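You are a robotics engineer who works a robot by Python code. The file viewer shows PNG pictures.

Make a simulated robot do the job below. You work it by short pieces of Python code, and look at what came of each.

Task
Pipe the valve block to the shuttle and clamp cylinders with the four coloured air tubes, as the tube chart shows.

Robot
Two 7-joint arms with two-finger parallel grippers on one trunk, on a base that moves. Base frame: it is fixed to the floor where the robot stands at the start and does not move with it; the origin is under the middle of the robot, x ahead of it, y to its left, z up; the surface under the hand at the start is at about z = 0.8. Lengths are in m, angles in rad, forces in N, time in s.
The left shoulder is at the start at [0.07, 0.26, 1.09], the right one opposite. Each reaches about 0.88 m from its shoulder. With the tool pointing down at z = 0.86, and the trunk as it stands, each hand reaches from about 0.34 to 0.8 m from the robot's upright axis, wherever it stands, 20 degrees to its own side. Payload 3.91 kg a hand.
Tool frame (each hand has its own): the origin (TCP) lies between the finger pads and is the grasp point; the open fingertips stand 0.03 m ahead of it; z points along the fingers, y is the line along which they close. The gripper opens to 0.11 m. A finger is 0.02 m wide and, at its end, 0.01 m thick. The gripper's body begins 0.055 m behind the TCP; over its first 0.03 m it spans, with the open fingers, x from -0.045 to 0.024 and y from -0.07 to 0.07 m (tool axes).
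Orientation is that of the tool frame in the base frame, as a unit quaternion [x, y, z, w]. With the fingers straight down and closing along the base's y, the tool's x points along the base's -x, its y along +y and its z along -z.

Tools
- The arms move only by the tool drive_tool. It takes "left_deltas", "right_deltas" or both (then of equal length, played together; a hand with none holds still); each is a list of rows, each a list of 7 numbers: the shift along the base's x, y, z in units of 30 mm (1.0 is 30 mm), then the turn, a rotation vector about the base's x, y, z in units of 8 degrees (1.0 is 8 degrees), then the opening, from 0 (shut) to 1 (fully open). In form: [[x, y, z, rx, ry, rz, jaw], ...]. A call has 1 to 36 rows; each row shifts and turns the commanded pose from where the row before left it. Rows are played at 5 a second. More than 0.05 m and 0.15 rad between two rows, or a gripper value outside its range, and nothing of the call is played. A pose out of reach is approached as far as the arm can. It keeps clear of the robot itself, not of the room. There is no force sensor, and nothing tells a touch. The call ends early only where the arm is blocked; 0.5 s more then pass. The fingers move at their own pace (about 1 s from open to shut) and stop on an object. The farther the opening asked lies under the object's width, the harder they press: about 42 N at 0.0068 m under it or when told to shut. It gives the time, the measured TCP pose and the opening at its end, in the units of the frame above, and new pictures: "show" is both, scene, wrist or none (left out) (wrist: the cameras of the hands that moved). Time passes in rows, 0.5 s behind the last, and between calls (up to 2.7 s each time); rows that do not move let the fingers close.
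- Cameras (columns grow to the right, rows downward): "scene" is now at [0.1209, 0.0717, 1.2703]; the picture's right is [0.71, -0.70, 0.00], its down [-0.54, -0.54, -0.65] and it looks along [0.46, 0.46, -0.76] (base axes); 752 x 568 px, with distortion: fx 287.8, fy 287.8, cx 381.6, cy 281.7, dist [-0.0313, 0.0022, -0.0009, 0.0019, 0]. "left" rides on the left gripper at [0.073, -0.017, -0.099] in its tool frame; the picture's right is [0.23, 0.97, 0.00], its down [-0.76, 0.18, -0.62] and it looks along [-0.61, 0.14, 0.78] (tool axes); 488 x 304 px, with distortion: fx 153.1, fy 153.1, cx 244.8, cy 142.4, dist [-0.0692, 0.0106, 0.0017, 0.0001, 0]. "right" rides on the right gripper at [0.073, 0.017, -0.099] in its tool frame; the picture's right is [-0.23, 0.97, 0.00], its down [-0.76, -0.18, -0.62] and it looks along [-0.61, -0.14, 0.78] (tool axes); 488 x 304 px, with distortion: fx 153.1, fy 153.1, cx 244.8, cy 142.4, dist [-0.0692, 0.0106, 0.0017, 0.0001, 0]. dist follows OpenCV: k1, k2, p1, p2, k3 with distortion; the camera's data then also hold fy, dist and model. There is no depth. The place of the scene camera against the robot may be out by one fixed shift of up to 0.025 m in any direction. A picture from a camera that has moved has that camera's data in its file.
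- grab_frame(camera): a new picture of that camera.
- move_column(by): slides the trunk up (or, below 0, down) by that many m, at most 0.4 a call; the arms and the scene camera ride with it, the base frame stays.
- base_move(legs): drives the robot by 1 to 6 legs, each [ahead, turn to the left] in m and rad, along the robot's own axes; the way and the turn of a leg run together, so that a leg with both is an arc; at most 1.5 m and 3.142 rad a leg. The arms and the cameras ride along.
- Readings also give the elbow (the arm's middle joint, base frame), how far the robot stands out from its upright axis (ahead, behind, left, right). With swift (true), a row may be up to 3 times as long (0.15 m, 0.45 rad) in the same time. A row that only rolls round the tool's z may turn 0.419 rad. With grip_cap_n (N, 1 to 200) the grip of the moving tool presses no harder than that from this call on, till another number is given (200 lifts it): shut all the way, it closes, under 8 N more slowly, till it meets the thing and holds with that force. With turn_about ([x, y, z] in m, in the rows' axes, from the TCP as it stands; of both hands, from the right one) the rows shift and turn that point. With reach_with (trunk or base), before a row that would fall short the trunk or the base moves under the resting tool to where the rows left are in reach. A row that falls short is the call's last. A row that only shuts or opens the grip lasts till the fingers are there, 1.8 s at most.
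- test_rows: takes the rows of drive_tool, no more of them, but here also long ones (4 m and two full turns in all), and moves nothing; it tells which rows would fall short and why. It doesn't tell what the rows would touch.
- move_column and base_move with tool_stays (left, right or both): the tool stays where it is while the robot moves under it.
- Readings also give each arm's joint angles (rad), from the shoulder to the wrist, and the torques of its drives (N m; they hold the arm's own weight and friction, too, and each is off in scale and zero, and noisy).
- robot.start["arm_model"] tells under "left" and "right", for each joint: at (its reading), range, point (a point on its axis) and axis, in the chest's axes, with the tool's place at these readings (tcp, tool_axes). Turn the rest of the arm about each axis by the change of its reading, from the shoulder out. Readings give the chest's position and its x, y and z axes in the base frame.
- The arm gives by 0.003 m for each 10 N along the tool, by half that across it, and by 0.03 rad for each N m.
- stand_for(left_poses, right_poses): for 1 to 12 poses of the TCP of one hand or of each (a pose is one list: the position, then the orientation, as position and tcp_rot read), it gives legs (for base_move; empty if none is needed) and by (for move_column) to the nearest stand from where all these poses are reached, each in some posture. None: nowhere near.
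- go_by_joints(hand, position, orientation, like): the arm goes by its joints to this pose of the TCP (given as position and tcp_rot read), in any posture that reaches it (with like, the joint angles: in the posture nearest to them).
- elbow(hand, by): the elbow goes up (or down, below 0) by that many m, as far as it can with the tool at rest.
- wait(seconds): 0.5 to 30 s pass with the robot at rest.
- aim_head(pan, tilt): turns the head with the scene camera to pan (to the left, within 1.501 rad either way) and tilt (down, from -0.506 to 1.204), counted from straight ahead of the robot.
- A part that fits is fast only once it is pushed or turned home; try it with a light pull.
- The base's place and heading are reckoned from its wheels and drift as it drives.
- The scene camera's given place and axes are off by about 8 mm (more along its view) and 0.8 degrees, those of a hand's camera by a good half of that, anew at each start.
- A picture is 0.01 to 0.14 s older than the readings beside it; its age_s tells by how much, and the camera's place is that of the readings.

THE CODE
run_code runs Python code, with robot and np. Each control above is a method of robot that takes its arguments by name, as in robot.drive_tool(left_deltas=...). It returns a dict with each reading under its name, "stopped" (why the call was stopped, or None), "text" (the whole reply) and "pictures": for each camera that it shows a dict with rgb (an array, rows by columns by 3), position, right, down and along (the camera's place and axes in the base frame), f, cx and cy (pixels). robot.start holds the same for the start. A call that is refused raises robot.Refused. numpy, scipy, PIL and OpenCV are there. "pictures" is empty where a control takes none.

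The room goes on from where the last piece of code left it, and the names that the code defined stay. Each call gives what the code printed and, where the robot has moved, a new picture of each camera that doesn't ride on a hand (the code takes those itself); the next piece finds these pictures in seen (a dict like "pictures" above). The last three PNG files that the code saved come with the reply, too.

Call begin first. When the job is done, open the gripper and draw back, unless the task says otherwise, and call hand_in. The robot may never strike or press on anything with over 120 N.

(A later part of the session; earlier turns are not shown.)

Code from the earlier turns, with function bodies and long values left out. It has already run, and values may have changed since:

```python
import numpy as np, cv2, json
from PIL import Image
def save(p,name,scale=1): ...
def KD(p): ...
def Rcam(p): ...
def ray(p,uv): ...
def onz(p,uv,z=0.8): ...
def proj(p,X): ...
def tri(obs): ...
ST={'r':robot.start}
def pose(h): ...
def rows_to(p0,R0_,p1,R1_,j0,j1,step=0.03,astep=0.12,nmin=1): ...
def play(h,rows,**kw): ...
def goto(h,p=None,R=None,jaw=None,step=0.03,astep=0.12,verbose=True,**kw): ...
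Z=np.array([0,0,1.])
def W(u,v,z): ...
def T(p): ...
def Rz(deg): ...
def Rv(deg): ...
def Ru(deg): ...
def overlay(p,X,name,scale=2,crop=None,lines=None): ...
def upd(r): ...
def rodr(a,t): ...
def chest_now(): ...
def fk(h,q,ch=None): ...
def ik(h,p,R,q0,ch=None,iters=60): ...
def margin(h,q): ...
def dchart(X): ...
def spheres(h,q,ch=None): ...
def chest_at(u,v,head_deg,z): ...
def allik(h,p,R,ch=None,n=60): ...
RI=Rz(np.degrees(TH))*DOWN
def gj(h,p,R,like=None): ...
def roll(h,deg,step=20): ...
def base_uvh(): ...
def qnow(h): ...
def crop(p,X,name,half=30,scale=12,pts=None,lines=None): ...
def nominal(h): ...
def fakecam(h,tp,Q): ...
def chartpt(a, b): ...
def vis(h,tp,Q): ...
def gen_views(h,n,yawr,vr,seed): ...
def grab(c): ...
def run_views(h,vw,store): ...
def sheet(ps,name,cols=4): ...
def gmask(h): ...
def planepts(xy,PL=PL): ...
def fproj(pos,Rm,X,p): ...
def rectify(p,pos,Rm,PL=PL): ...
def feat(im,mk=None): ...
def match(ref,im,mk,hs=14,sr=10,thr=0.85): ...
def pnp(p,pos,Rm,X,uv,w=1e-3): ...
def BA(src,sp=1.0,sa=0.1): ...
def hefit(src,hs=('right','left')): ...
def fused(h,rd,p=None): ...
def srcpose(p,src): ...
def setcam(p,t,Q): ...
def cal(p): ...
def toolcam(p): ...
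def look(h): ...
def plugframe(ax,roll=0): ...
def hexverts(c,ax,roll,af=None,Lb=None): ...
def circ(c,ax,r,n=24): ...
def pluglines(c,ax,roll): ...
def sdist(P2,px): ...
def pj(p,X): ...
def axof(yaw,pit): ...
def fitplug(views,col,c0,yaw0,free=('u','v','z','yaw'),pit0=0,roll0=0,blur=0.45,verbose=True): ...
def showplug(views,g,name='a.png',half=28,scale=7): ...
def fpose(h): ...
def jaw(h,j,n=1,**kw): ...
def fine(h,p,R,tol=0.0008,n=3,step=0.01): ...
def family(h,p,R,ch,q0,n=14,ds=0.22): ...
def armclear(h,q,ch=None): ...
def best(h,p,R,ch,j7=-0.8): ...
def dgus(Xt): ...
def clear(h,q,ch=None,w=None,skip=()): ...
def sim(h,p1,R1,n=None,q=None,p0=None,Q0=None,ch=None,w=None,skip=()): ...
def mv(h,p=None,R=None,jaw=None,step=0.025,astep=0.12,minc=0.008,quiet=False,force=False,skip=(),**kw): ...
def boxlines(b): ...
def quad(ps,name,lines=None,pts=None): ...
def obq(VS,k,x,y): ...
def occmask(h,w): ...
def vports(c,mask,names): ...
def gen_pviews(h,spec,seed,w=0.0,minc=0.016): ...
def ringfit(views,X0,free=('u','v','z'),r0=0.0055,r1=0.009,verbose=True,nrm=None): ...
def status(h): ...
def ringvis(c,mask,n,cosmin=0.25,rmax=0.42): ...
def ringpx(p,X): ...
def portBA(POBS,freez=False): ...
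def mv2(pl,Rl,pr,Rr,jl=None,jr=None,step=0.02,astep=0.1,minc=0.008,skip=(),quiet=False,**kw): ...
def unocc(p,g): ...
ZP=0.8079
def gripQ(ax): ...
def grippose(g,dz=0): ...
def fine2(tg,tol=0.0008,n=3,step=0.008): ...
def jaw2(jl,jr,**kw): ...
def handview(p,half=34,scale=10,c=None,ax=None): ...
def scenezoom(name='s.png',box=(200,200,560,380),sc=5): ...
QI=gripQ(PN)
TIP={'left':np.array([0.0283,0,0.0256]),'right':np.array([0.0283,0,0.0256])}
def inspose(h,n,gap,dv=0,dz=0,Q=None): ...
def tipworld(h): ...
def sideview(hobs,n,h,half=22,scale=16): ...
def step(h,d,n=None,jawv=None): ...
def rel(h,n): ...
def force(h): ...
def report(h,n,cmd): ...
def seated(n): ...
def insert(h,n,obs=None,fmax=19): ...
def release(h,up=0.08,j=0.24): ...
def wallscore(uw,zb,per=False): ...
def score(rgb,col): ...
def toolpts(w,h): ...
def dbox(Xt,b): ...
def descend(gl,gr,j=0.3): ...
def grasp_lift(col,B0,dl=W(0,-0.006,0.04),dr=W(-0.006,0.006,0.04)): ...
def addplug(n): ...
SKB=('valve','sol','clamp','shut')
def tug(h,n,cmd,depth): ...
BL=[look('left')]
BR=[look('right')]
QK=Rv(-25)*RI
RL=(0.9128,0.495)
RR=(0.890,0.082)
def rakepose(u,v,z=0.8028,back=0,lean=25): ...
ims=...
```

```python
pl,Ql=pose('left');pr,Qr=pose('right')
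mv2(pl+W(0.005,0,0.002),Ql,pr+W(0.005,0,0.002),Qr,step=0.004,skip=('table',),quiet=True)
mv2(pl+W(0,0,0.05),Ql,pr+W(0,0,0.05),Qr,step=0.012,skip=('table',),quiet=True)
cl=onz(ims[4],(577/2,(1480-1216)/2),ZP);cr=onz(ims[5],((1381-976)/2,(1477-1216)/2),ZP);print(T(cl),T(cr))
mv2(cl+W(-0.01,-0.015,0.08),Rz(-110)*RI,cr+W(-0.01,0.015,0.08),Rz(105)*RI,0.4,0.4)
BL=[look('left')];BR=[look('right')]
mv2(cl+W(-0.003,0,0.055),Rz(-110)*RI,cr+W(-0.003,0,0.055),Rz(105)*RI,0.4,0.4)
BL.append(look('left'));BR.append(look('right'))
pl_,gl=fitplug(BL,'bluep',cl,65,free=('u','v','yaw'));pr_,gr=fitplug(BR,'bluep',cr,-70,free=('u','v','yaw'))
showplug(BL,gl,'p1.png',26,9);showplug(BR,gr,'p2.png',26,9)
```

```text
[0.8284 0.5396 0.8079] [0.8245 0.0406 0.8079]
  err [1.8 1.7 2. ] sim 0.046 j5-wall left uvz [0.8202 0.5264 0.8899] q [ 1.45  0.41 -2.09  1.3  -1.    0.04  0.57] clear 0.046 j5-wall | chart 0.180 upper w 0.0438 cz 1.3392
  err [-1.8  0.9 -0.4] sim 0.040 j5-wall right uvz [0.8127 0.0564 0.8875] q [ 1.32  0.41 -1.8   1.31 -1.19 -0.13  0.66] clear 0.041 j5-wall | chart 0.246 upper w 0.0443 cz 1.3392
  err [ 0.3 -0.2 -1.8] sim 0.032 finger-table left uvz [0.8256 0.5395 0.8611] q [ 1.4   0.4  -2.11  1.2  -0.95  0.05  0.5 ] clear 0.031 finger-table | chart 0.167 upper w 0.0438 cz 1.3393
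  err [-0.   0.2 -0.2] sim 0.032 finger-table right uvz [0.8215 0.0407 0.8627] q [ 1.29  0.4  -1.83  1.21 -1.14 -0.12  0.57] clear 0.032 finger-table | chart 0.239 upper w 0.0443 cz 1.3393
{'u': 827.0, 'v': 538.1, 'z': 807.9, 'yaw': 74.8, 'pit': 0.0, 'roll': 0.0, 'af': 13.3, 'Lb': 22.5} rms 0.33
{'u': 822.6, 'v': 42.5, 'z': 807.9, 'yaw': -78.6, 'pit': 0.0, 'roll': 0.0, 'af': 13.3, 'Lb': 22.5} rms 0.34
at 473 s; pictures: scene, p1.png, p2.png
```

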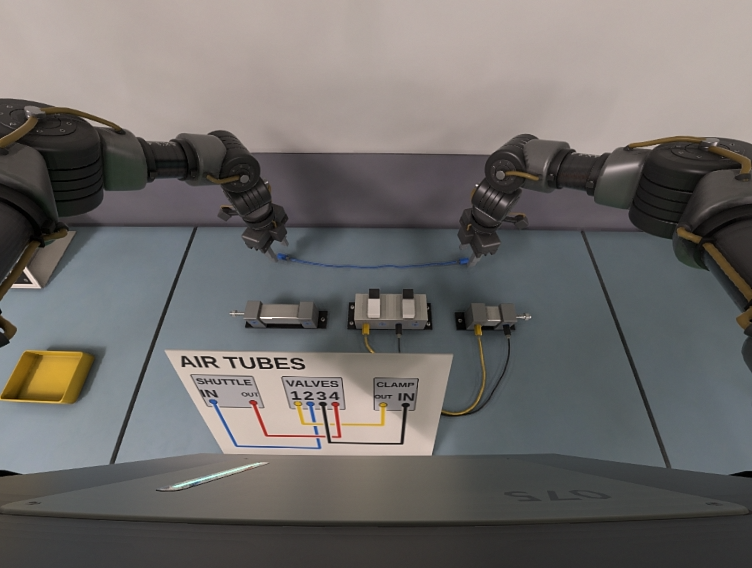

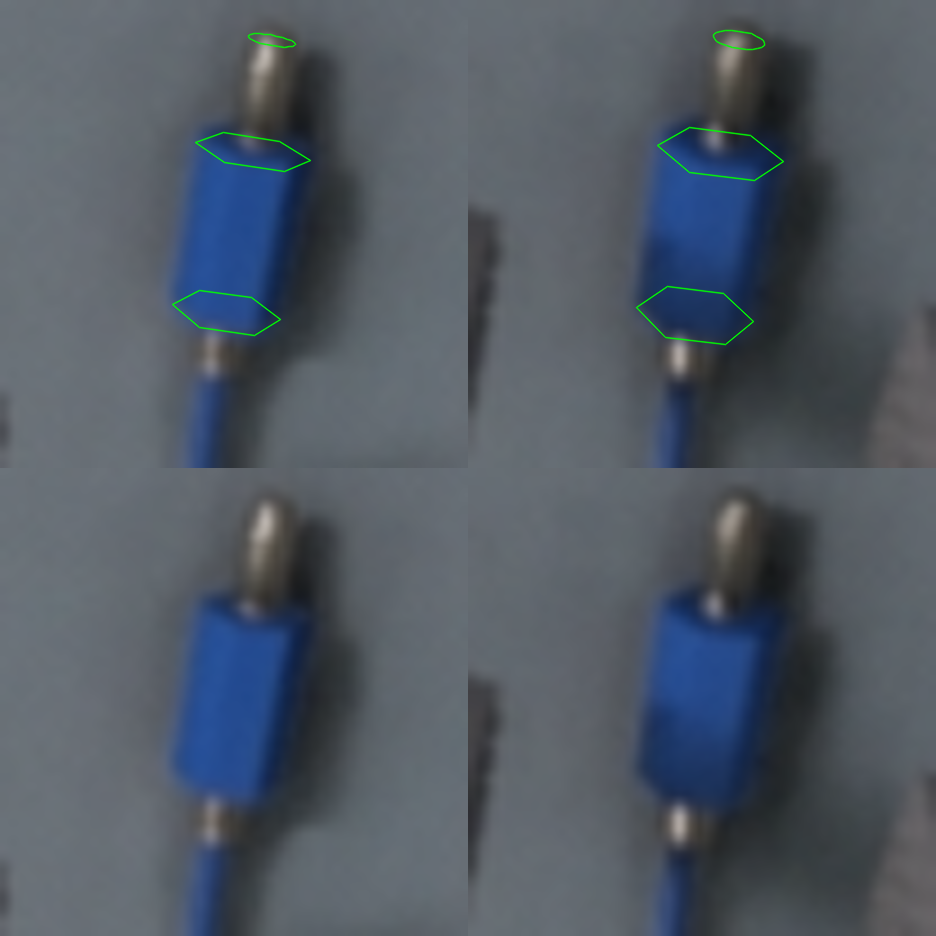

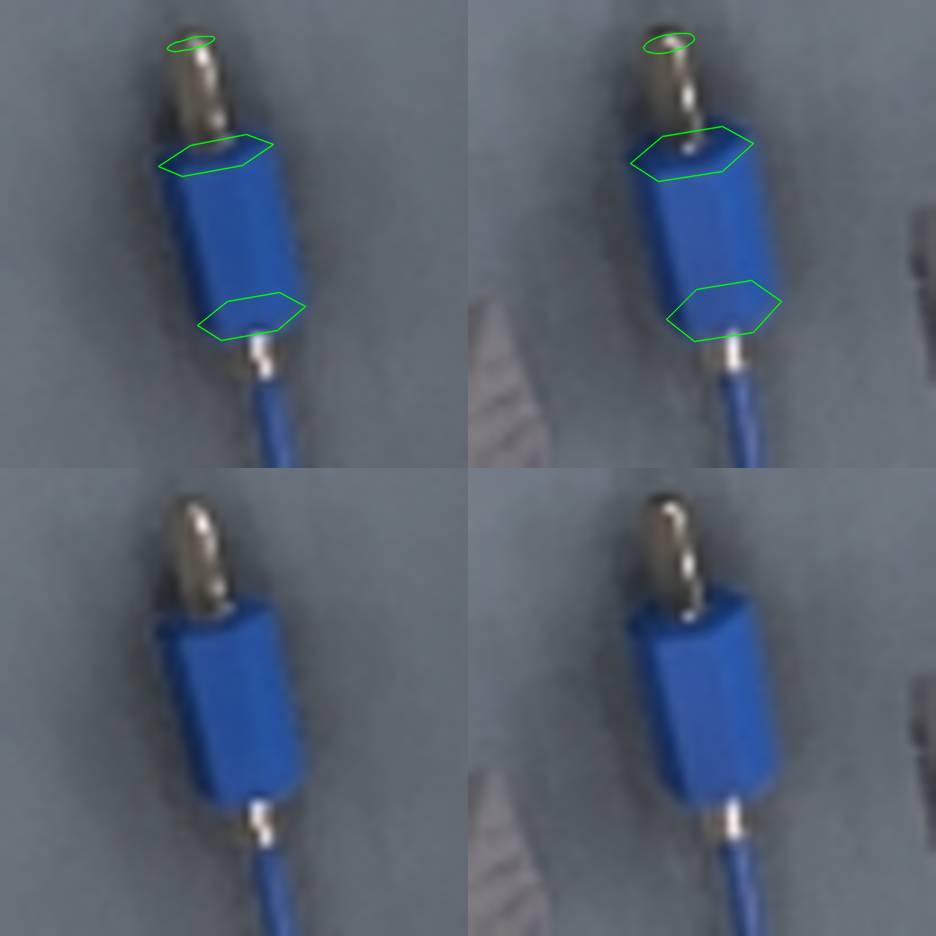

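```python
B0=descend(gl,gr)
B2=grasp_lift('blue',B0)
mv2(W(0.79,0.55,1.0),Rz(-120)*RI,W(0.79,0.12,1.0),Rz(120)*RI)
mv2(W(0.76,0.58,1.05),Rz(-150)*RI,W(0.76,0.20,1.05),Rz(150)*RI)
mv2(W(0.72,0.60,1.05),QI,W(0.72,0.24,1.05),QI)
scenezoom(box=(170,200,530,440),sc=4);
```

```text
err [-1.4  0.1  0.8] sim 0.031 finger-table left uvz [0.8249 0.5353 0.8642] q [ 1.4   0.4  -2.08  1.21 -0.98  0.04  0.59] clear 0.035 finger-table | chart 0.167 upper w 0.0331 cz 1.3392
  err [-1.3 -0.7  0. ] sim 0.032 finger-table right uvz [0.8207 0.0447 0.8634] q [ 1.28  0.4  -1.81  1.21 -1.15 -0.14  0.64] clear 0.033 finger-table | chart 0.238 upper w 0.0334 cz 1.3392
left (True, (np.float64(0.04215626612820349), 'j5-wall'), np.float64(0.46713799350246843))
right (True, (np.float64(0.03691817893333253), 'j5-wall'), np.float64(0.3445958602417072))
  fine left [0.8276 0.5335 0.8454] err [ 1.3 -1.7 -0. ] [ 0.02 -0.   -0.37]
  fine right [0.8216 0.0461 0.8446] err [-0.4  0.6 -0.8] [-0.23  0.39  0.14]
  fine left [0.8258 0.5357 0.8331] err [-0.4  0.5 -0.3] [0.03 0.02 0.09]
  fine right [0.8222 0.0457 0.8336] err [0.2 0.2 0.2] [-0.17 -0.05  0.21]
left fused z 0.8334
right fused z 0.8334
widths 0.0144 0.0145
left [0.0283 0.     0.0256]
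right [0.0283 0.     0.0255]
  err [-1.6 -1.4 -1. ] sim 0.040 j5-wall left uvz [0.8244 0.529  0.8721] q [ 1.4   0.4  -2.05  1.23 -1.    0.03  0.6 ] clear 0.040 plug-table | chart 0.169 upper w 0.0144 cz 1.3392
  err [1.2 0.3 1.1] sim 0.038 j5-wall right uvz [0.8175 0.0519 0.8744] q [ 1.29  0.4  -1.78  1.26 -1.18 -0.15  0.67] clear 0.038 j5-wall | chart 0.240 upper w 0.0145 cz 1.3392
  err [0.9 0.8 0. ] sim 0.044 j5-wall left uvz [0.7909 0.5508 1.    ] q [ 1.69  0.57 -2.05  1.65 -1.15  0.07  0.53] clear 0.075 j5-wall | chart 0.196 body w 0.0144 cz 1.3338
  err [ 0.9 -0.7 -1.8] sim 0.040 j5-wall right uvz [0.7909 0.1193 0.9982] q [ 1.63  0.32 -1.94  1.61 -1.22  0.04  0.78] clear 0.070 j5-wall | chart 0.203 body w 0.0145 cz 1.3338
  err [-0.2 -0.7  1. ] sim 0.081 cam-wall left uvz [0.7598 0.5793 1.051 ] q [ 1.84  0.68 -2.11  1.83 -1.16  0.12  0.06] clear 0.083 cam-wall | chart 0.194 body w 0.0144 cz 1.338
  err [-1.9  1.3  1.6] sim 0.075 j5-wall right uvz [0.7581 0.2013 1.0516] q [ 1.77  0.14 -1.96  1.7  -1.19  0.15  0.52] clear 0.084 cam-wall | chart 0.191 body w 0.0145 cz 1.338
  err [ 0.6  1.7 -0.4] sim 0.085 cam-wall left uvz [0.7206 0.6017 1.0496] q [ 1.88  0.78 -2.15  1.99 -1.16  0.06 -0.42] clear 0.108 cam-wall | chart 0.176 body w 0.0144 cz 1.3348
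  err [-0.  -1.1 -0.8] sim 0.087 cam-wall right uvz [0.72   0.2389 1.0492] q [ 1.8   0.05 -1.99  1.78 -1.13  0.14  0.15] clear 0.107 cam-wall | chart 0.176 body w 0.0145 cz 1.3348
at 484 s; pictures: scene, p1.png, s.png
```

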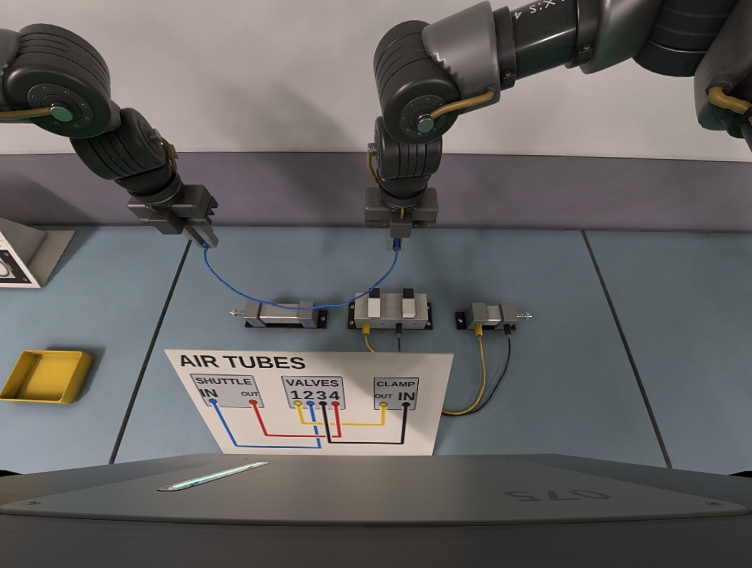

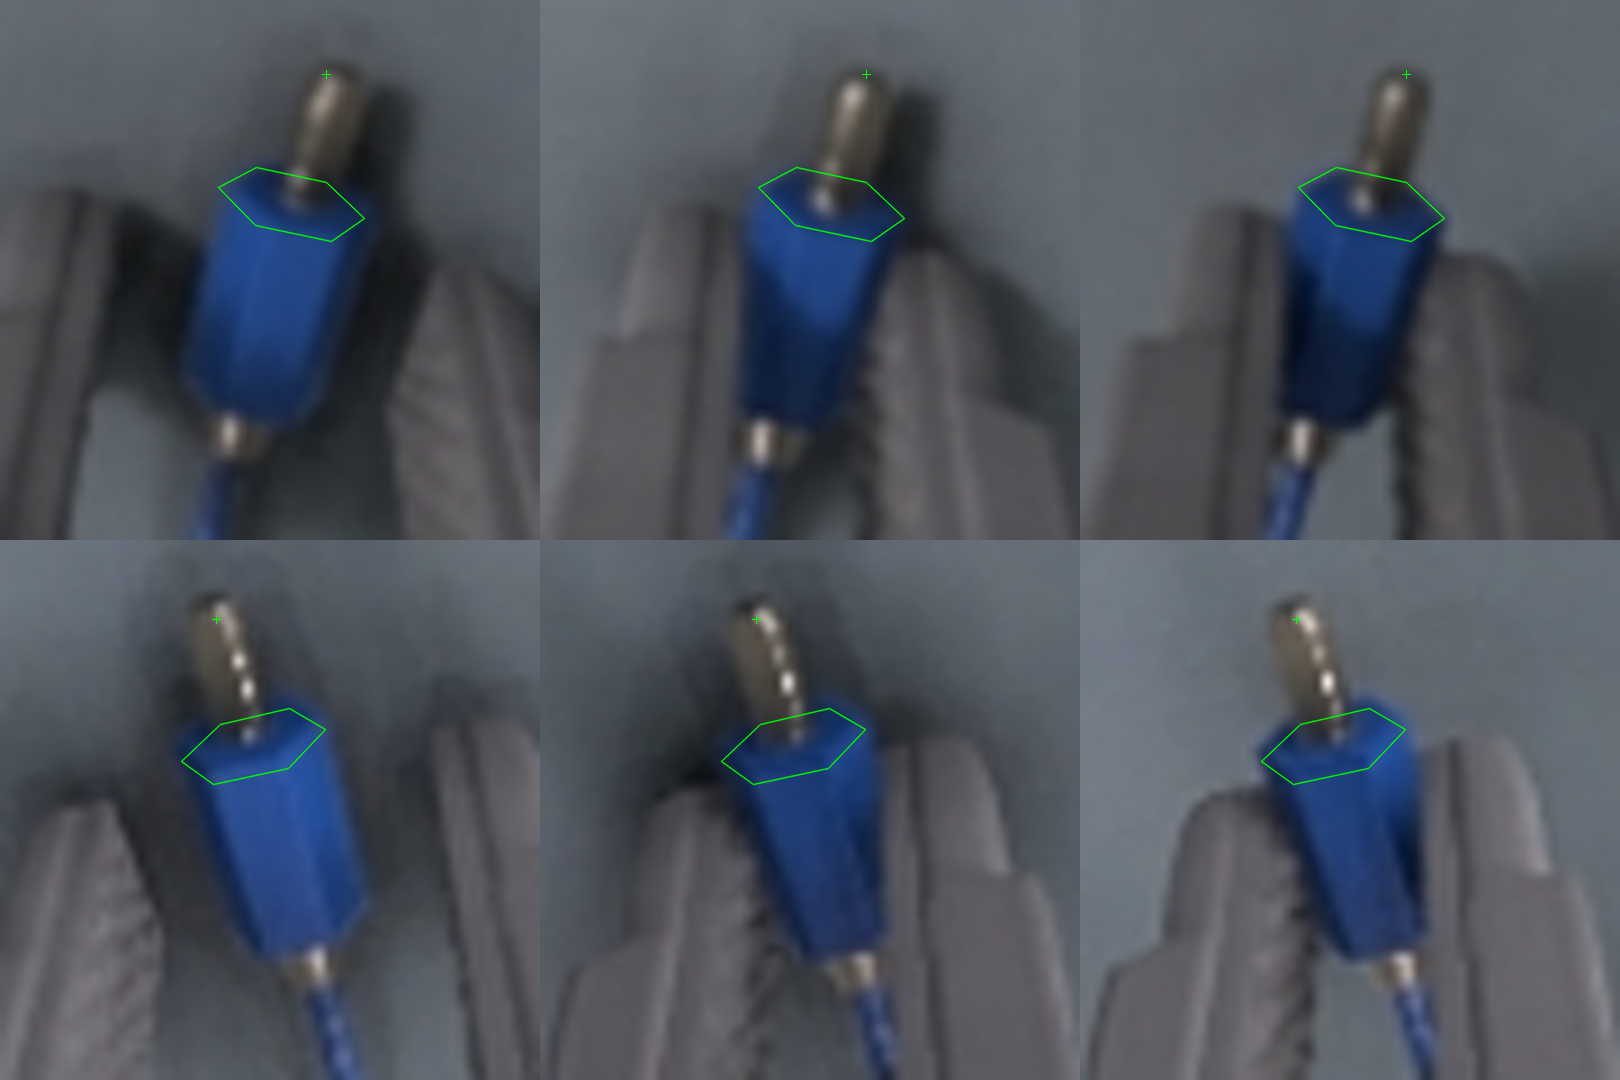

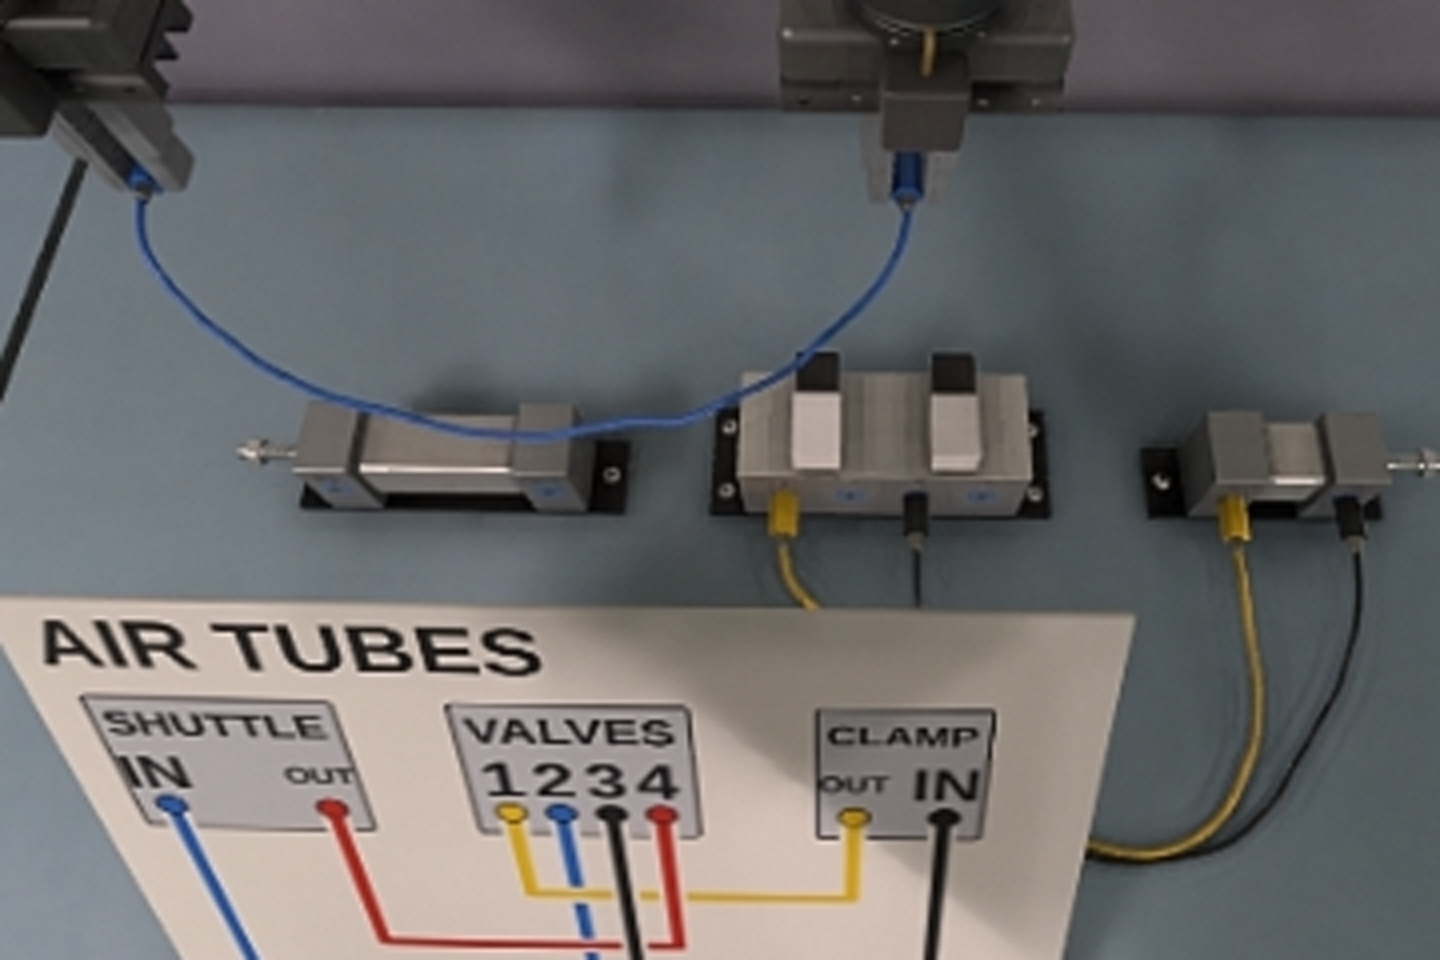

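```python
TIP['left'][0]=0.0276;TIP['right'][0]=0.029
mv2(W(0.65,0.615,1.03),QI,W(0.65,0.255,1.03),QI,step=0.015)
mv2(W(0.605,0.625,0.98),QI,W(0.61,0.262,0.98),QI,step=0.012)
a=[look('left'),look('right')]
p,Q=inspose('right','V2',0.008)
mv2(W(0.59,0.62,0.93),QI,p+Z*0.06,Q,step=0.012,skip=SKB)
quad(a+[look('left'),look('right')],'p1.png')
scenezoom(box=(170,200,530,440),sc=4);
```

```text
err [ 0.4 -0.5 -0.2] sim 0.092 body-chart left uvz [0.6504 0.6145 1.0298] q [ 1.86  0.89 -2.19  2.22 -1.15 -0.08 -0.33] clear 0.093 body-chart | chart 0.106 body w 0.0144 cz 1.3381
  err [-1.4  0.7  0.5] sim 0.092 body-chart right uvz [0.6486 0.2557 1.0305] q [ 1.74 -0.02 -1.95  1.97 -1.15  0.01  0.39] clear 0.091 body-chart | chart 0.104 body w 0.0145 cz 1.3381
  err [-1.3  0.6 -0.5] sim 0.037 body-chart left uvz [0.6037 0.6256 0.9795] q [ 1.72  0.96 -2.21  2.3  -1.12 -0.27 -0.33] clear 0.035 body-chart | chart 0.049 body w 0.0144 cz 1.3337
  err [ 1.6 -0.9  0. ] sim 0.039 body-chart right uvz [0.6116 0.2611 0.98  ] q [ 1.65 -0.08 -2.02  2.01 -1.13 -0.12  0.48] clear 0.041 body-chart | chart 0.057 body w 0.0145 cz 1.3337
  err [ 1.2 -1.5 -0.4] sim 0.022 body-chart left uvz [0.5912 0.6185 0.9296] q [ 1.61  0.96 -2.19  2.29 -1.09 -0.36 -0.34] clear 0.022 body-chart | chart 0.047 wrist w 0.0144 cz 1.3146
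  err [-0.1  2.  -0.7] sim 0.020 body-chart right uvz [0.5894 0.264  0.9275] q [ 1.58 -0.13 -2.08  2.   -1.1  -0.2   0.52] clear 0.011 plug-sol | chart 0.039 wrist w 0.0145 cz 1.3146
at 489 s; pictures: scene, p1.png, s.png
```

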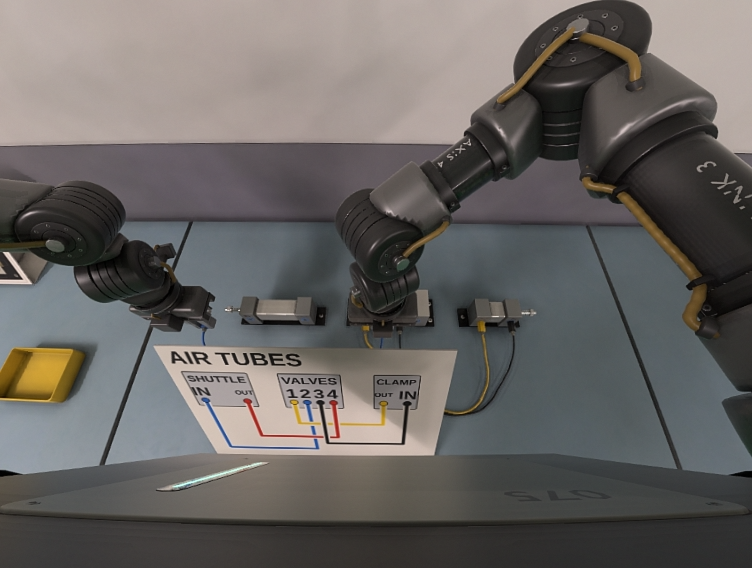

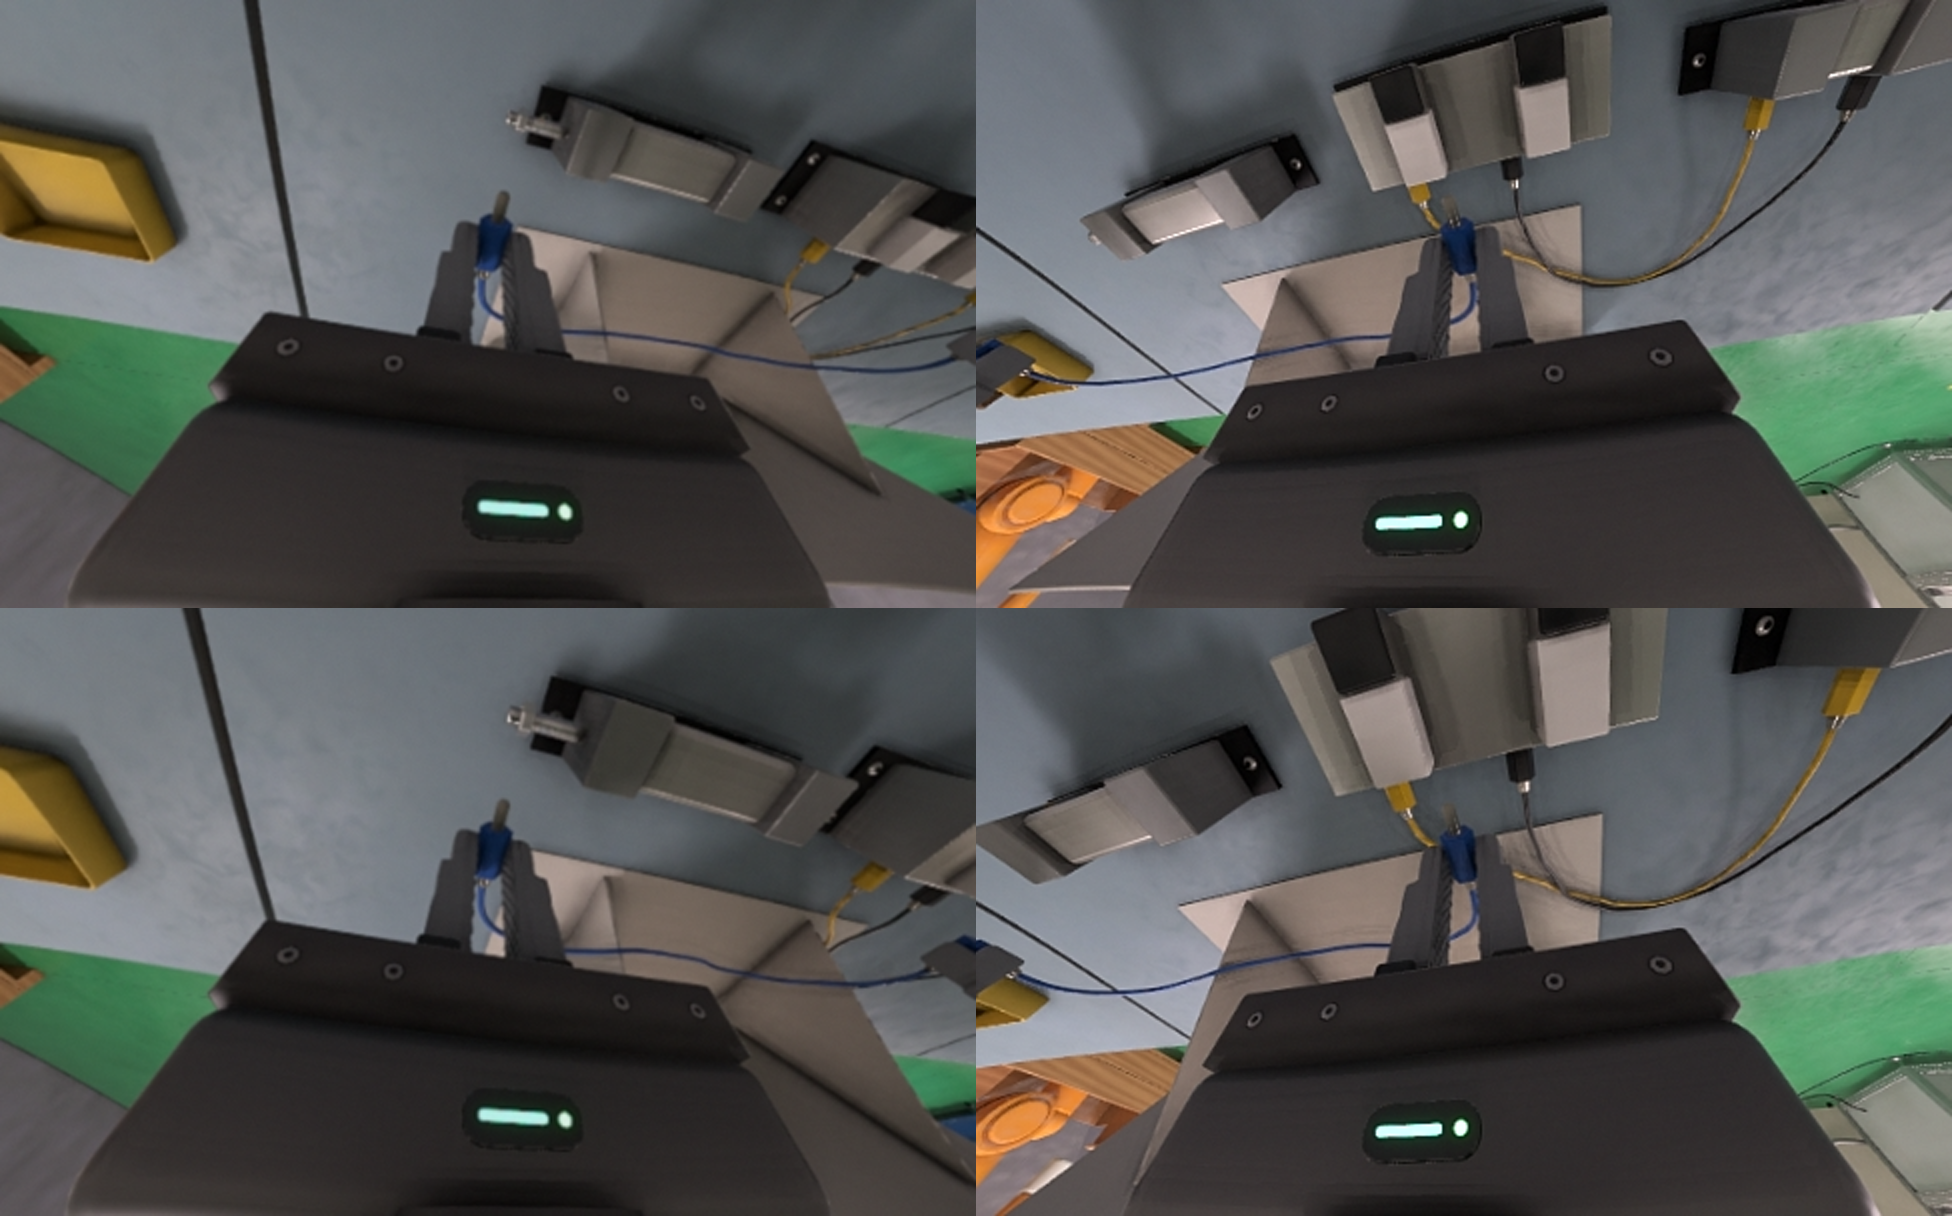

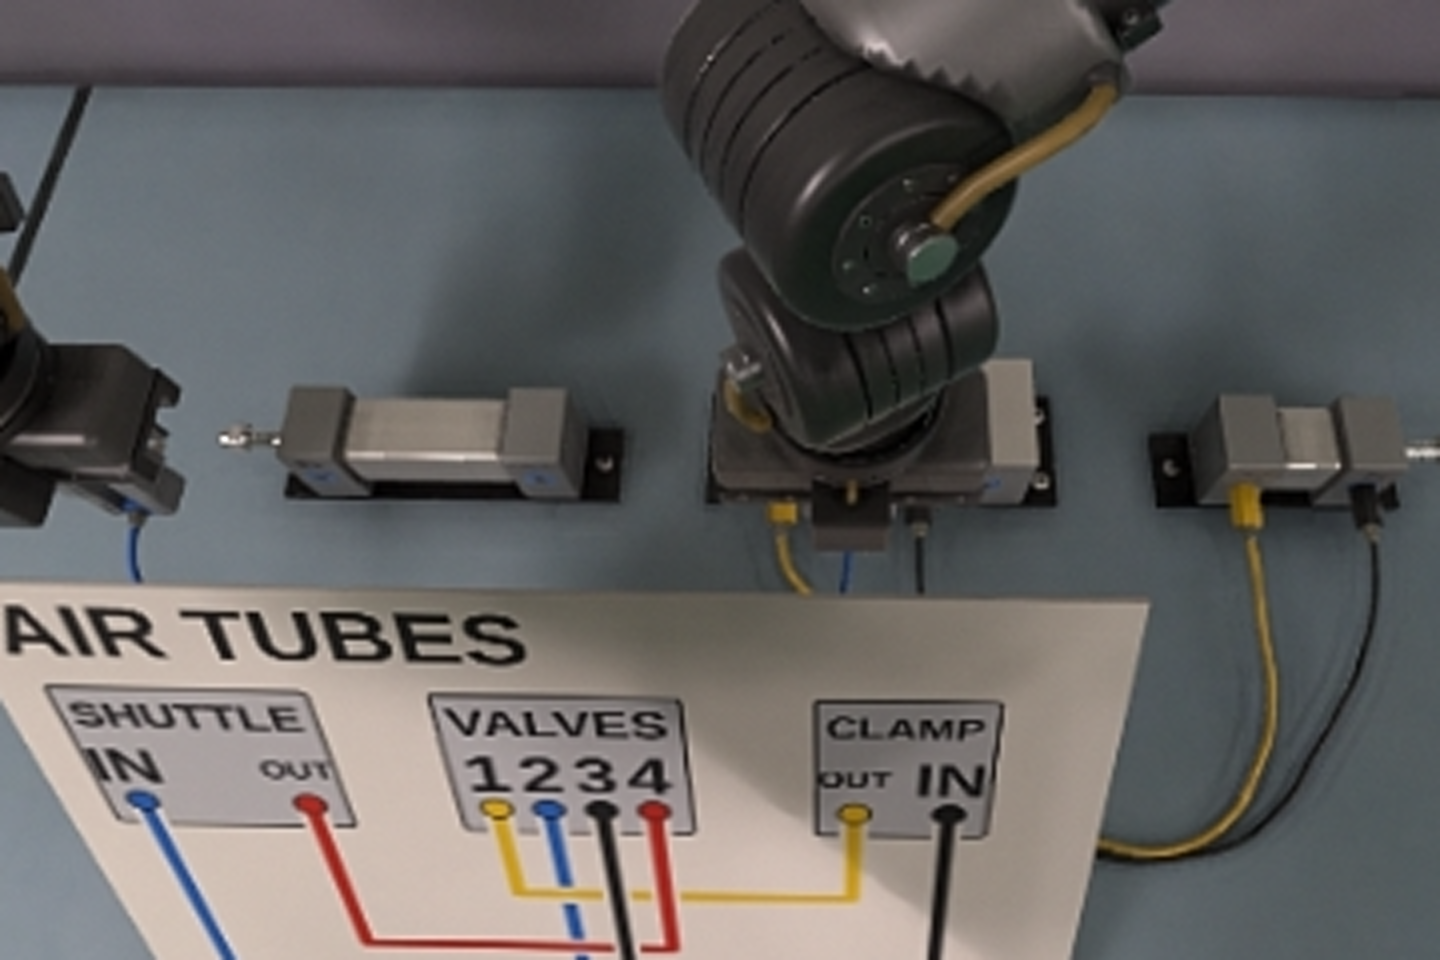

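```python
pl2,_=inspose('left','SI',0.012)
mv2(pl2+W(0,0.03,0.025),QI,p+Z*0.025,Q,step=0.01,skip=SKB)
hv=[handview(look(h),30,9) for h in('left','right')]
Image.fromarray(np.vstack([np.hstack(hv),np.hstack([handview(B2[h],30,9) for h in('left','right')])])).save('p2.png')
quad([look('left'),look('right')],'p1.png')
```

```text
err [-0.6  0.4  2.1] sim 0.025 body-chart left uvz [0.5842 0.59   0.8954] q [ 1.46  0.84 -2.19  2.22 -1.02 -0.46 -0.31] clear 0.014 plug-shut | chart 0.032 j6 w 0.0144 cz 1.324
  err [ 0.7 -1.6 -1. ] sim 0.018 finger-plugV3 right uvz [0.5902 0.2603 0.8922] q [ 1.48 -0.12 -2.14  1.92 -1.06 -0.27  0.44] clear 0.007 plug-valve | chart 0.027 j6 w 0.0145 cz 1.324
at 491 s; pictures: scene, p2.png, p1.png
```

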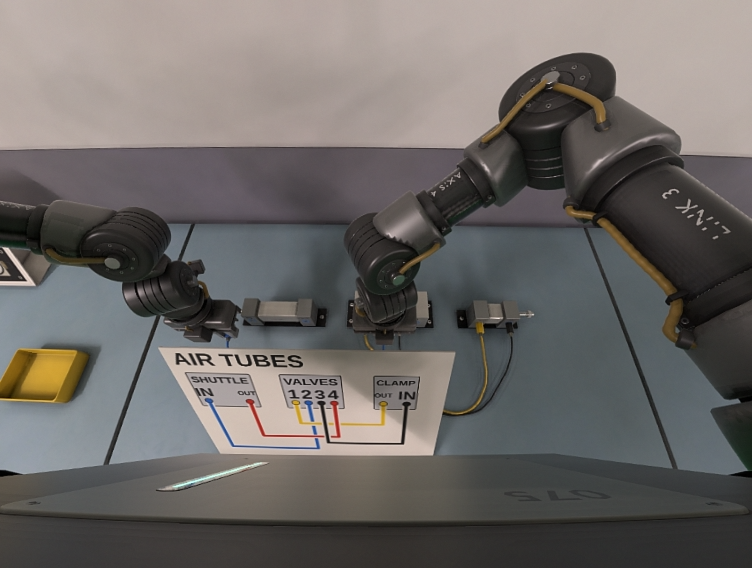

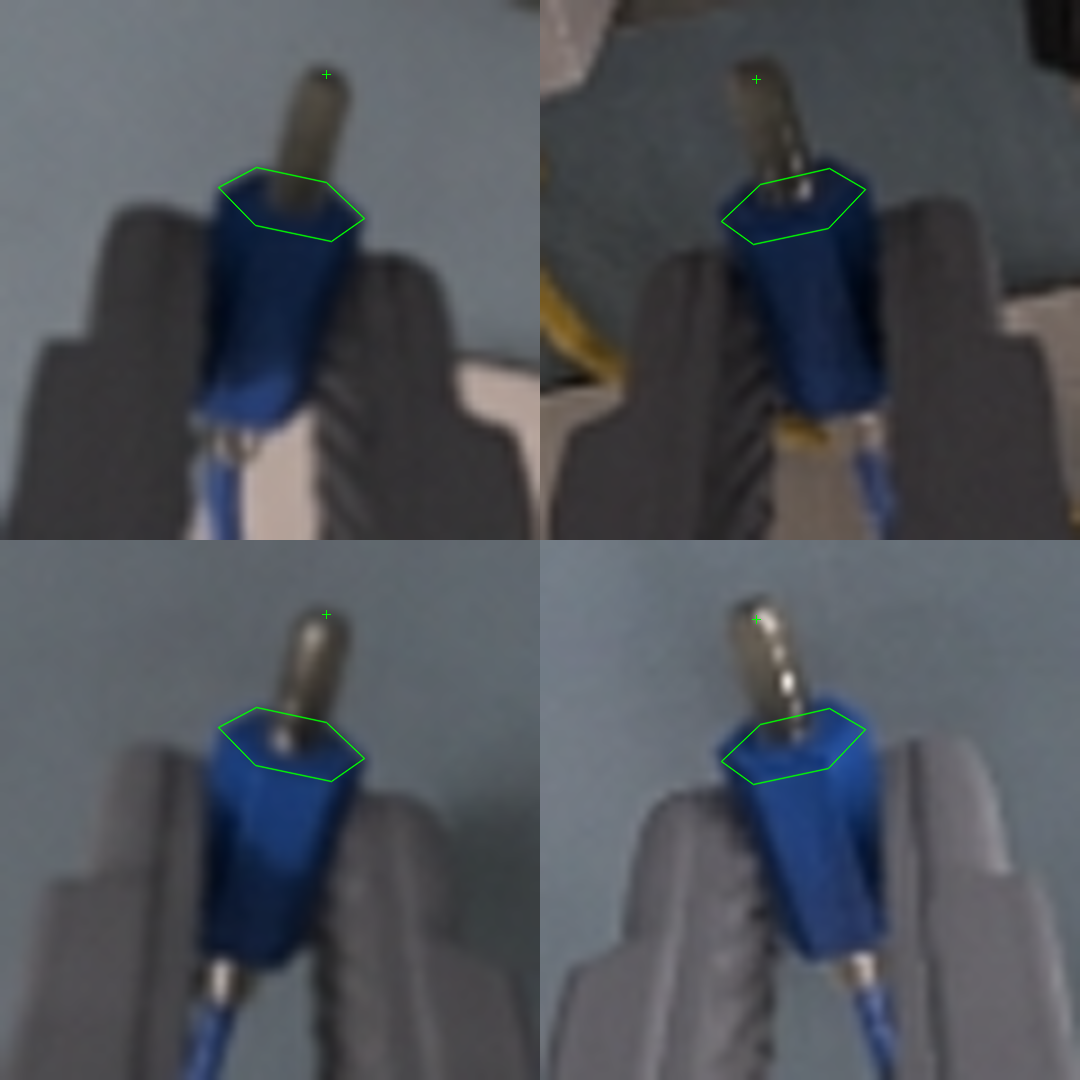

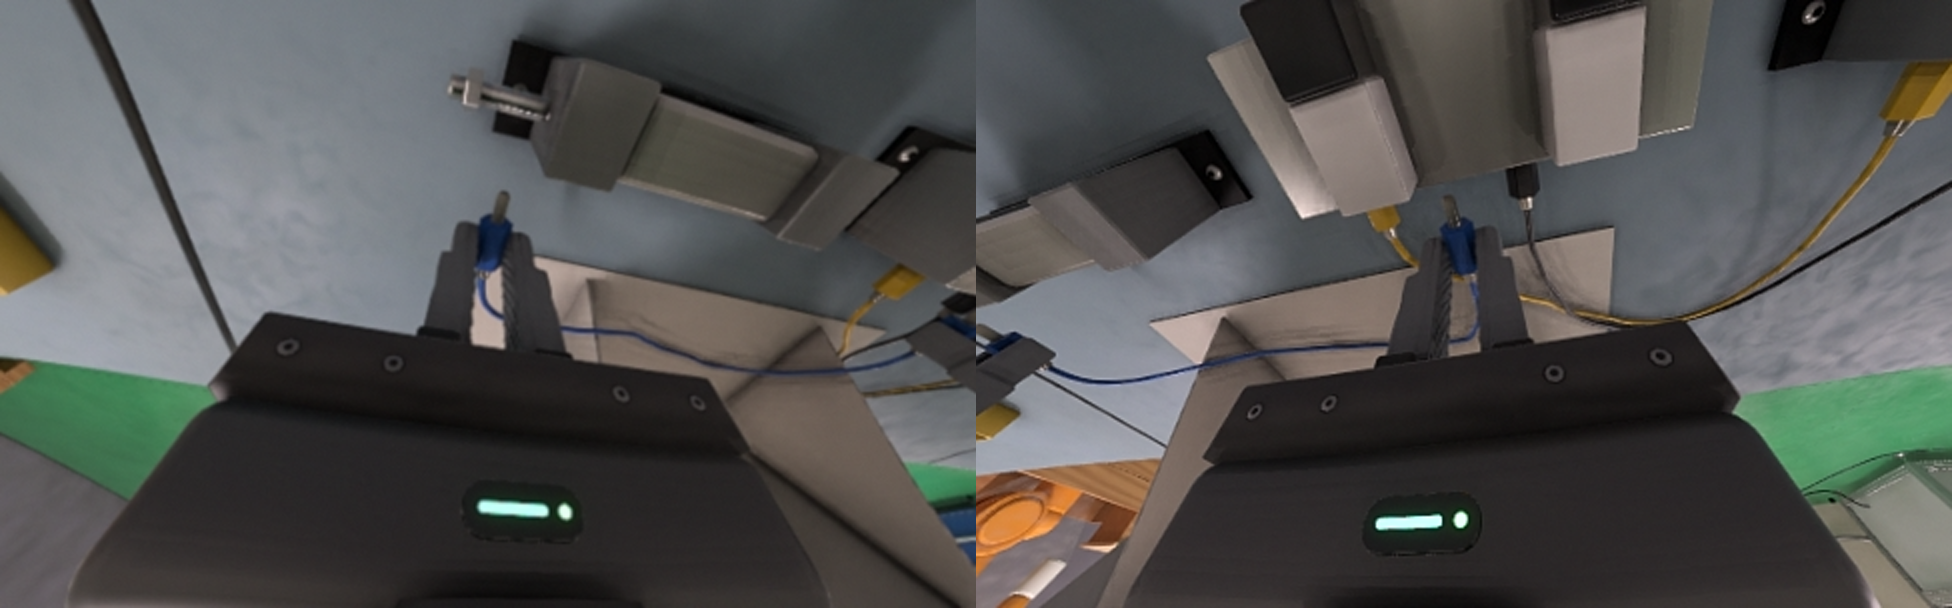

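```python
mv('right',p,Q,step=0.006,skip=SKB,minc=0.005)
fine2(dict(right=(p,Q)),n=2)
save(look('right'),'p1.png',2)
ok,cmd,dep=insert('right','V2');print(ok)
```

```text
err mm [ 0.1 -0.5 -1.2] deg 0.12 simclear 0.011 finger-plugV3 right uvz [0.5896 0.2615 0.867 ] q [ 1.43 -0.13 -2.17  1.86 -1.04 -0.3   0.39] clear 0.008 plug-valve | chart 0.025 j6 w 0.0145 cz 1.324
  fine right [0.5904 0.2607 0.8686] err [ 0.9 -1.2  0.4] [ 0.01 -0.03 -0.46]
cmd -2.5 tip [-3.   0.6  0. ] rot [-0.01  0.02 -0.47] w 0.0145 F [0. 0. 0.] Fax 0.0
cmd 0.5 tip [0.1 0.9 0.5] rot [ 0.   -0.   -0.45] w 0.0145 F [ 0.1 -0.  -0.9] Fax 0.1
cmd 3.5 tip [ 2.6 -0.4 -0.9] rot [-0.11  0.11 -0.48] w 0.0145 F [2.  1.6 0.5] Fax 1.7
cmd 6.5 tip [3.3 0.1 0. ] rot [-0.07  0.3  -0.53] w 0.0145 F [3.9 2.5 2.1] Fax 3.3
cmd 9.5 tip [ 7.1  0.4 -0.3] rot [-0.09  0.27 -0.56] w 0.0145 F [4.6 3.1 0.1] Fax 3.7
cmd 12.5 tip [ 8.4 -0.6 -1. ] rot [-0.18  0.46 -0.47] w 0.0145 F [ 8.4  3.8 -0.6] Fax 7.4
cmd 15.5 tip [ 9.6 -0.2 -0.2] rot [-0.22  0.77 -0.48] w 0.0145 F [12.6  4.1 -0.3] Fax 11.4
cmd 18.5 tip [14.   0.5 -0.7] rot [-0.17  0.75 -0.45] w 0.0145 F [11.8  5.2  2.7] Fax 11.0
cmd 21.5 tip [13.8  0.7 -0.5] rot [-0.34  1.08 -0.36] w 0.0145 F [16.6  6.2  2. ] Fax 15.2
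cmd 24.5 tip [14.1  0.9 -1.1] rot [-0.1   1.44 -0.12] w 0.0145 F [22.2  5.4 -0.5] Fax 20.8
True
at 501 s; pictures: scene, p1.png
```

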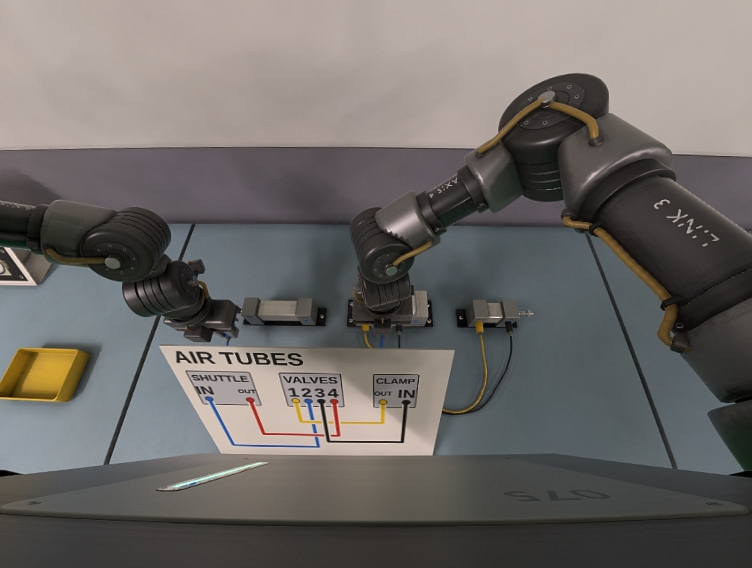

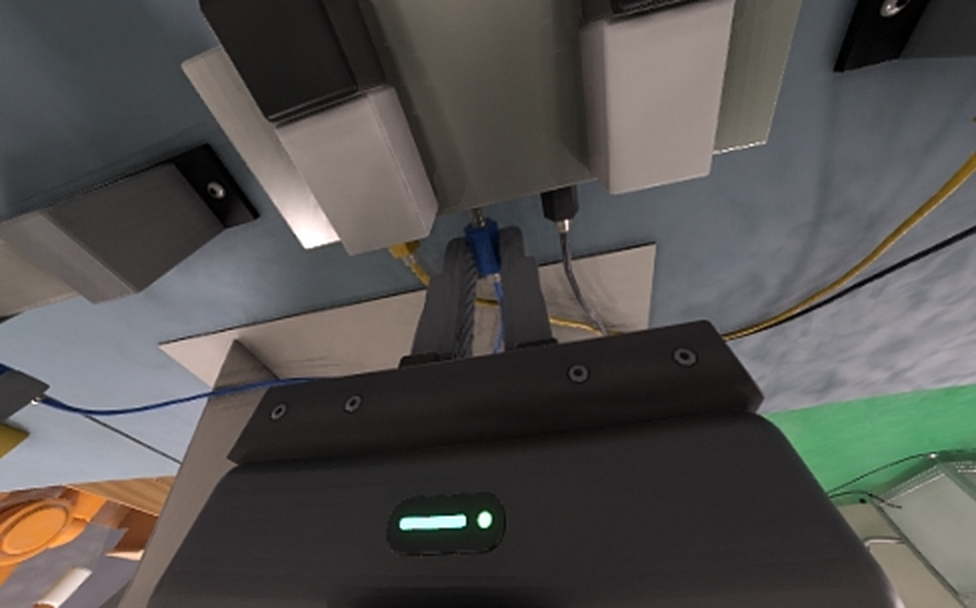

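```python
import inspect
print(status('right')); print(status('left'))
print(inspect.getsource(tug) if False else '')
cmd=tug('right','V2',cmd,14.0)
print(cmd)
```

```text
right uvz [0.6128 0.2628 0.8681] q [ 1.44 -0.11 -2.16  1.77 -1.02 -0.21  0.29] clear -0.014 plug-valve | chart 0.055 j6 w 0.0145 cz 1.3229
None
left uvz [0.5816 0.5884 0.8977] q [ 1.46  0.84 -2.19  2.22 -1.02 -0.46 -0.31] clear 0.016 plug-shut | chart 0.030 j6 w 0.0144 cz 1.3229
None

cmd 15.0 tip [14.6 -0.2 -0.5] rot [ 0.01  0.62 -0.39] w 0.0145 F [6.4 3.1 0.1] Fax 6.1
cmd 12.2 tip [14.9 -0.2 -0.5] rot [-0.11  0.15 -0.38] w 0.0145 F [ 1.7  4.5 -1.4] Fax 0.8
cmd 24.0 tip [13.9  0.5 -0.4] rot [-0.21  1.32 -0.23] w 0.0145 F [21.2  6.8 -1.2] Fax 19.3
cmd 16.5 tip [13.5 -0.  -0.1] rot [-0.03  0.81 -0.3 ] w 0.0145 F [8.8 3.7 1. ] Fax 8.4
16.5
at 505 s; pictures: scene
```

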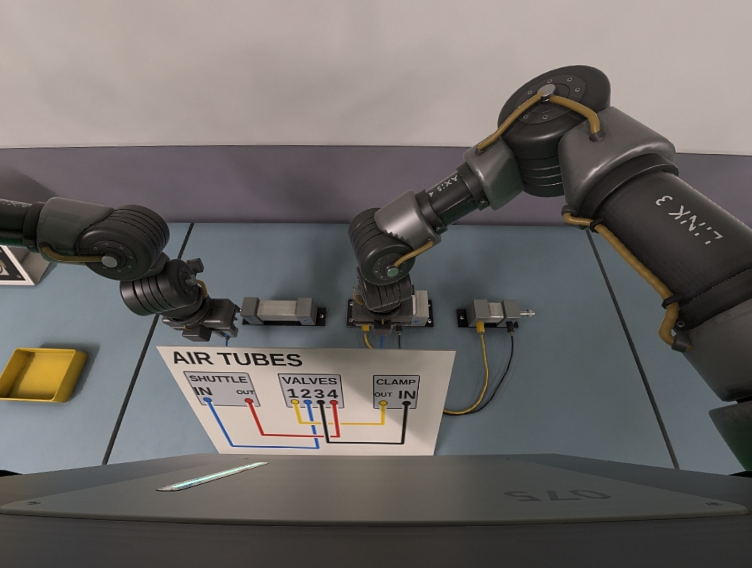

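```python
release('right'); addplug('V2')
status('right')
p=look('right')
save(p['rgb'],'r.png') if False else None
from PIL import Image
Image.fromarray(p['rgb']).resize((976,608),Image.LANCZOS).save('r.png')
print(T(pose('right')[0]))
```

```text
right width 0.0264
  err mm [0.4 0.1 1.7] deg 0.11 simclear 0.019 finger-plugV1 right uvz [0.6145 0.2631 0.9495] q [ 1.62 -0.09 -2.04  1.97 -1.11 -0.13  0.45] clear 0.022 finger-sol | chart 0.062 wrist w 0.0264 cz 1.3192
right uvz [0.6145 0.2631 0.9495] q [ 1.62 -0.09 -2.04  1.97 -1.11 -0.13  0.45] clear 0.022 finger-sol | chart 0.062 wrist w 0.0264 cz 1.3192
[0.6145 0.2631 0.9495]
at 509 s; pictures: scene, r.png
```

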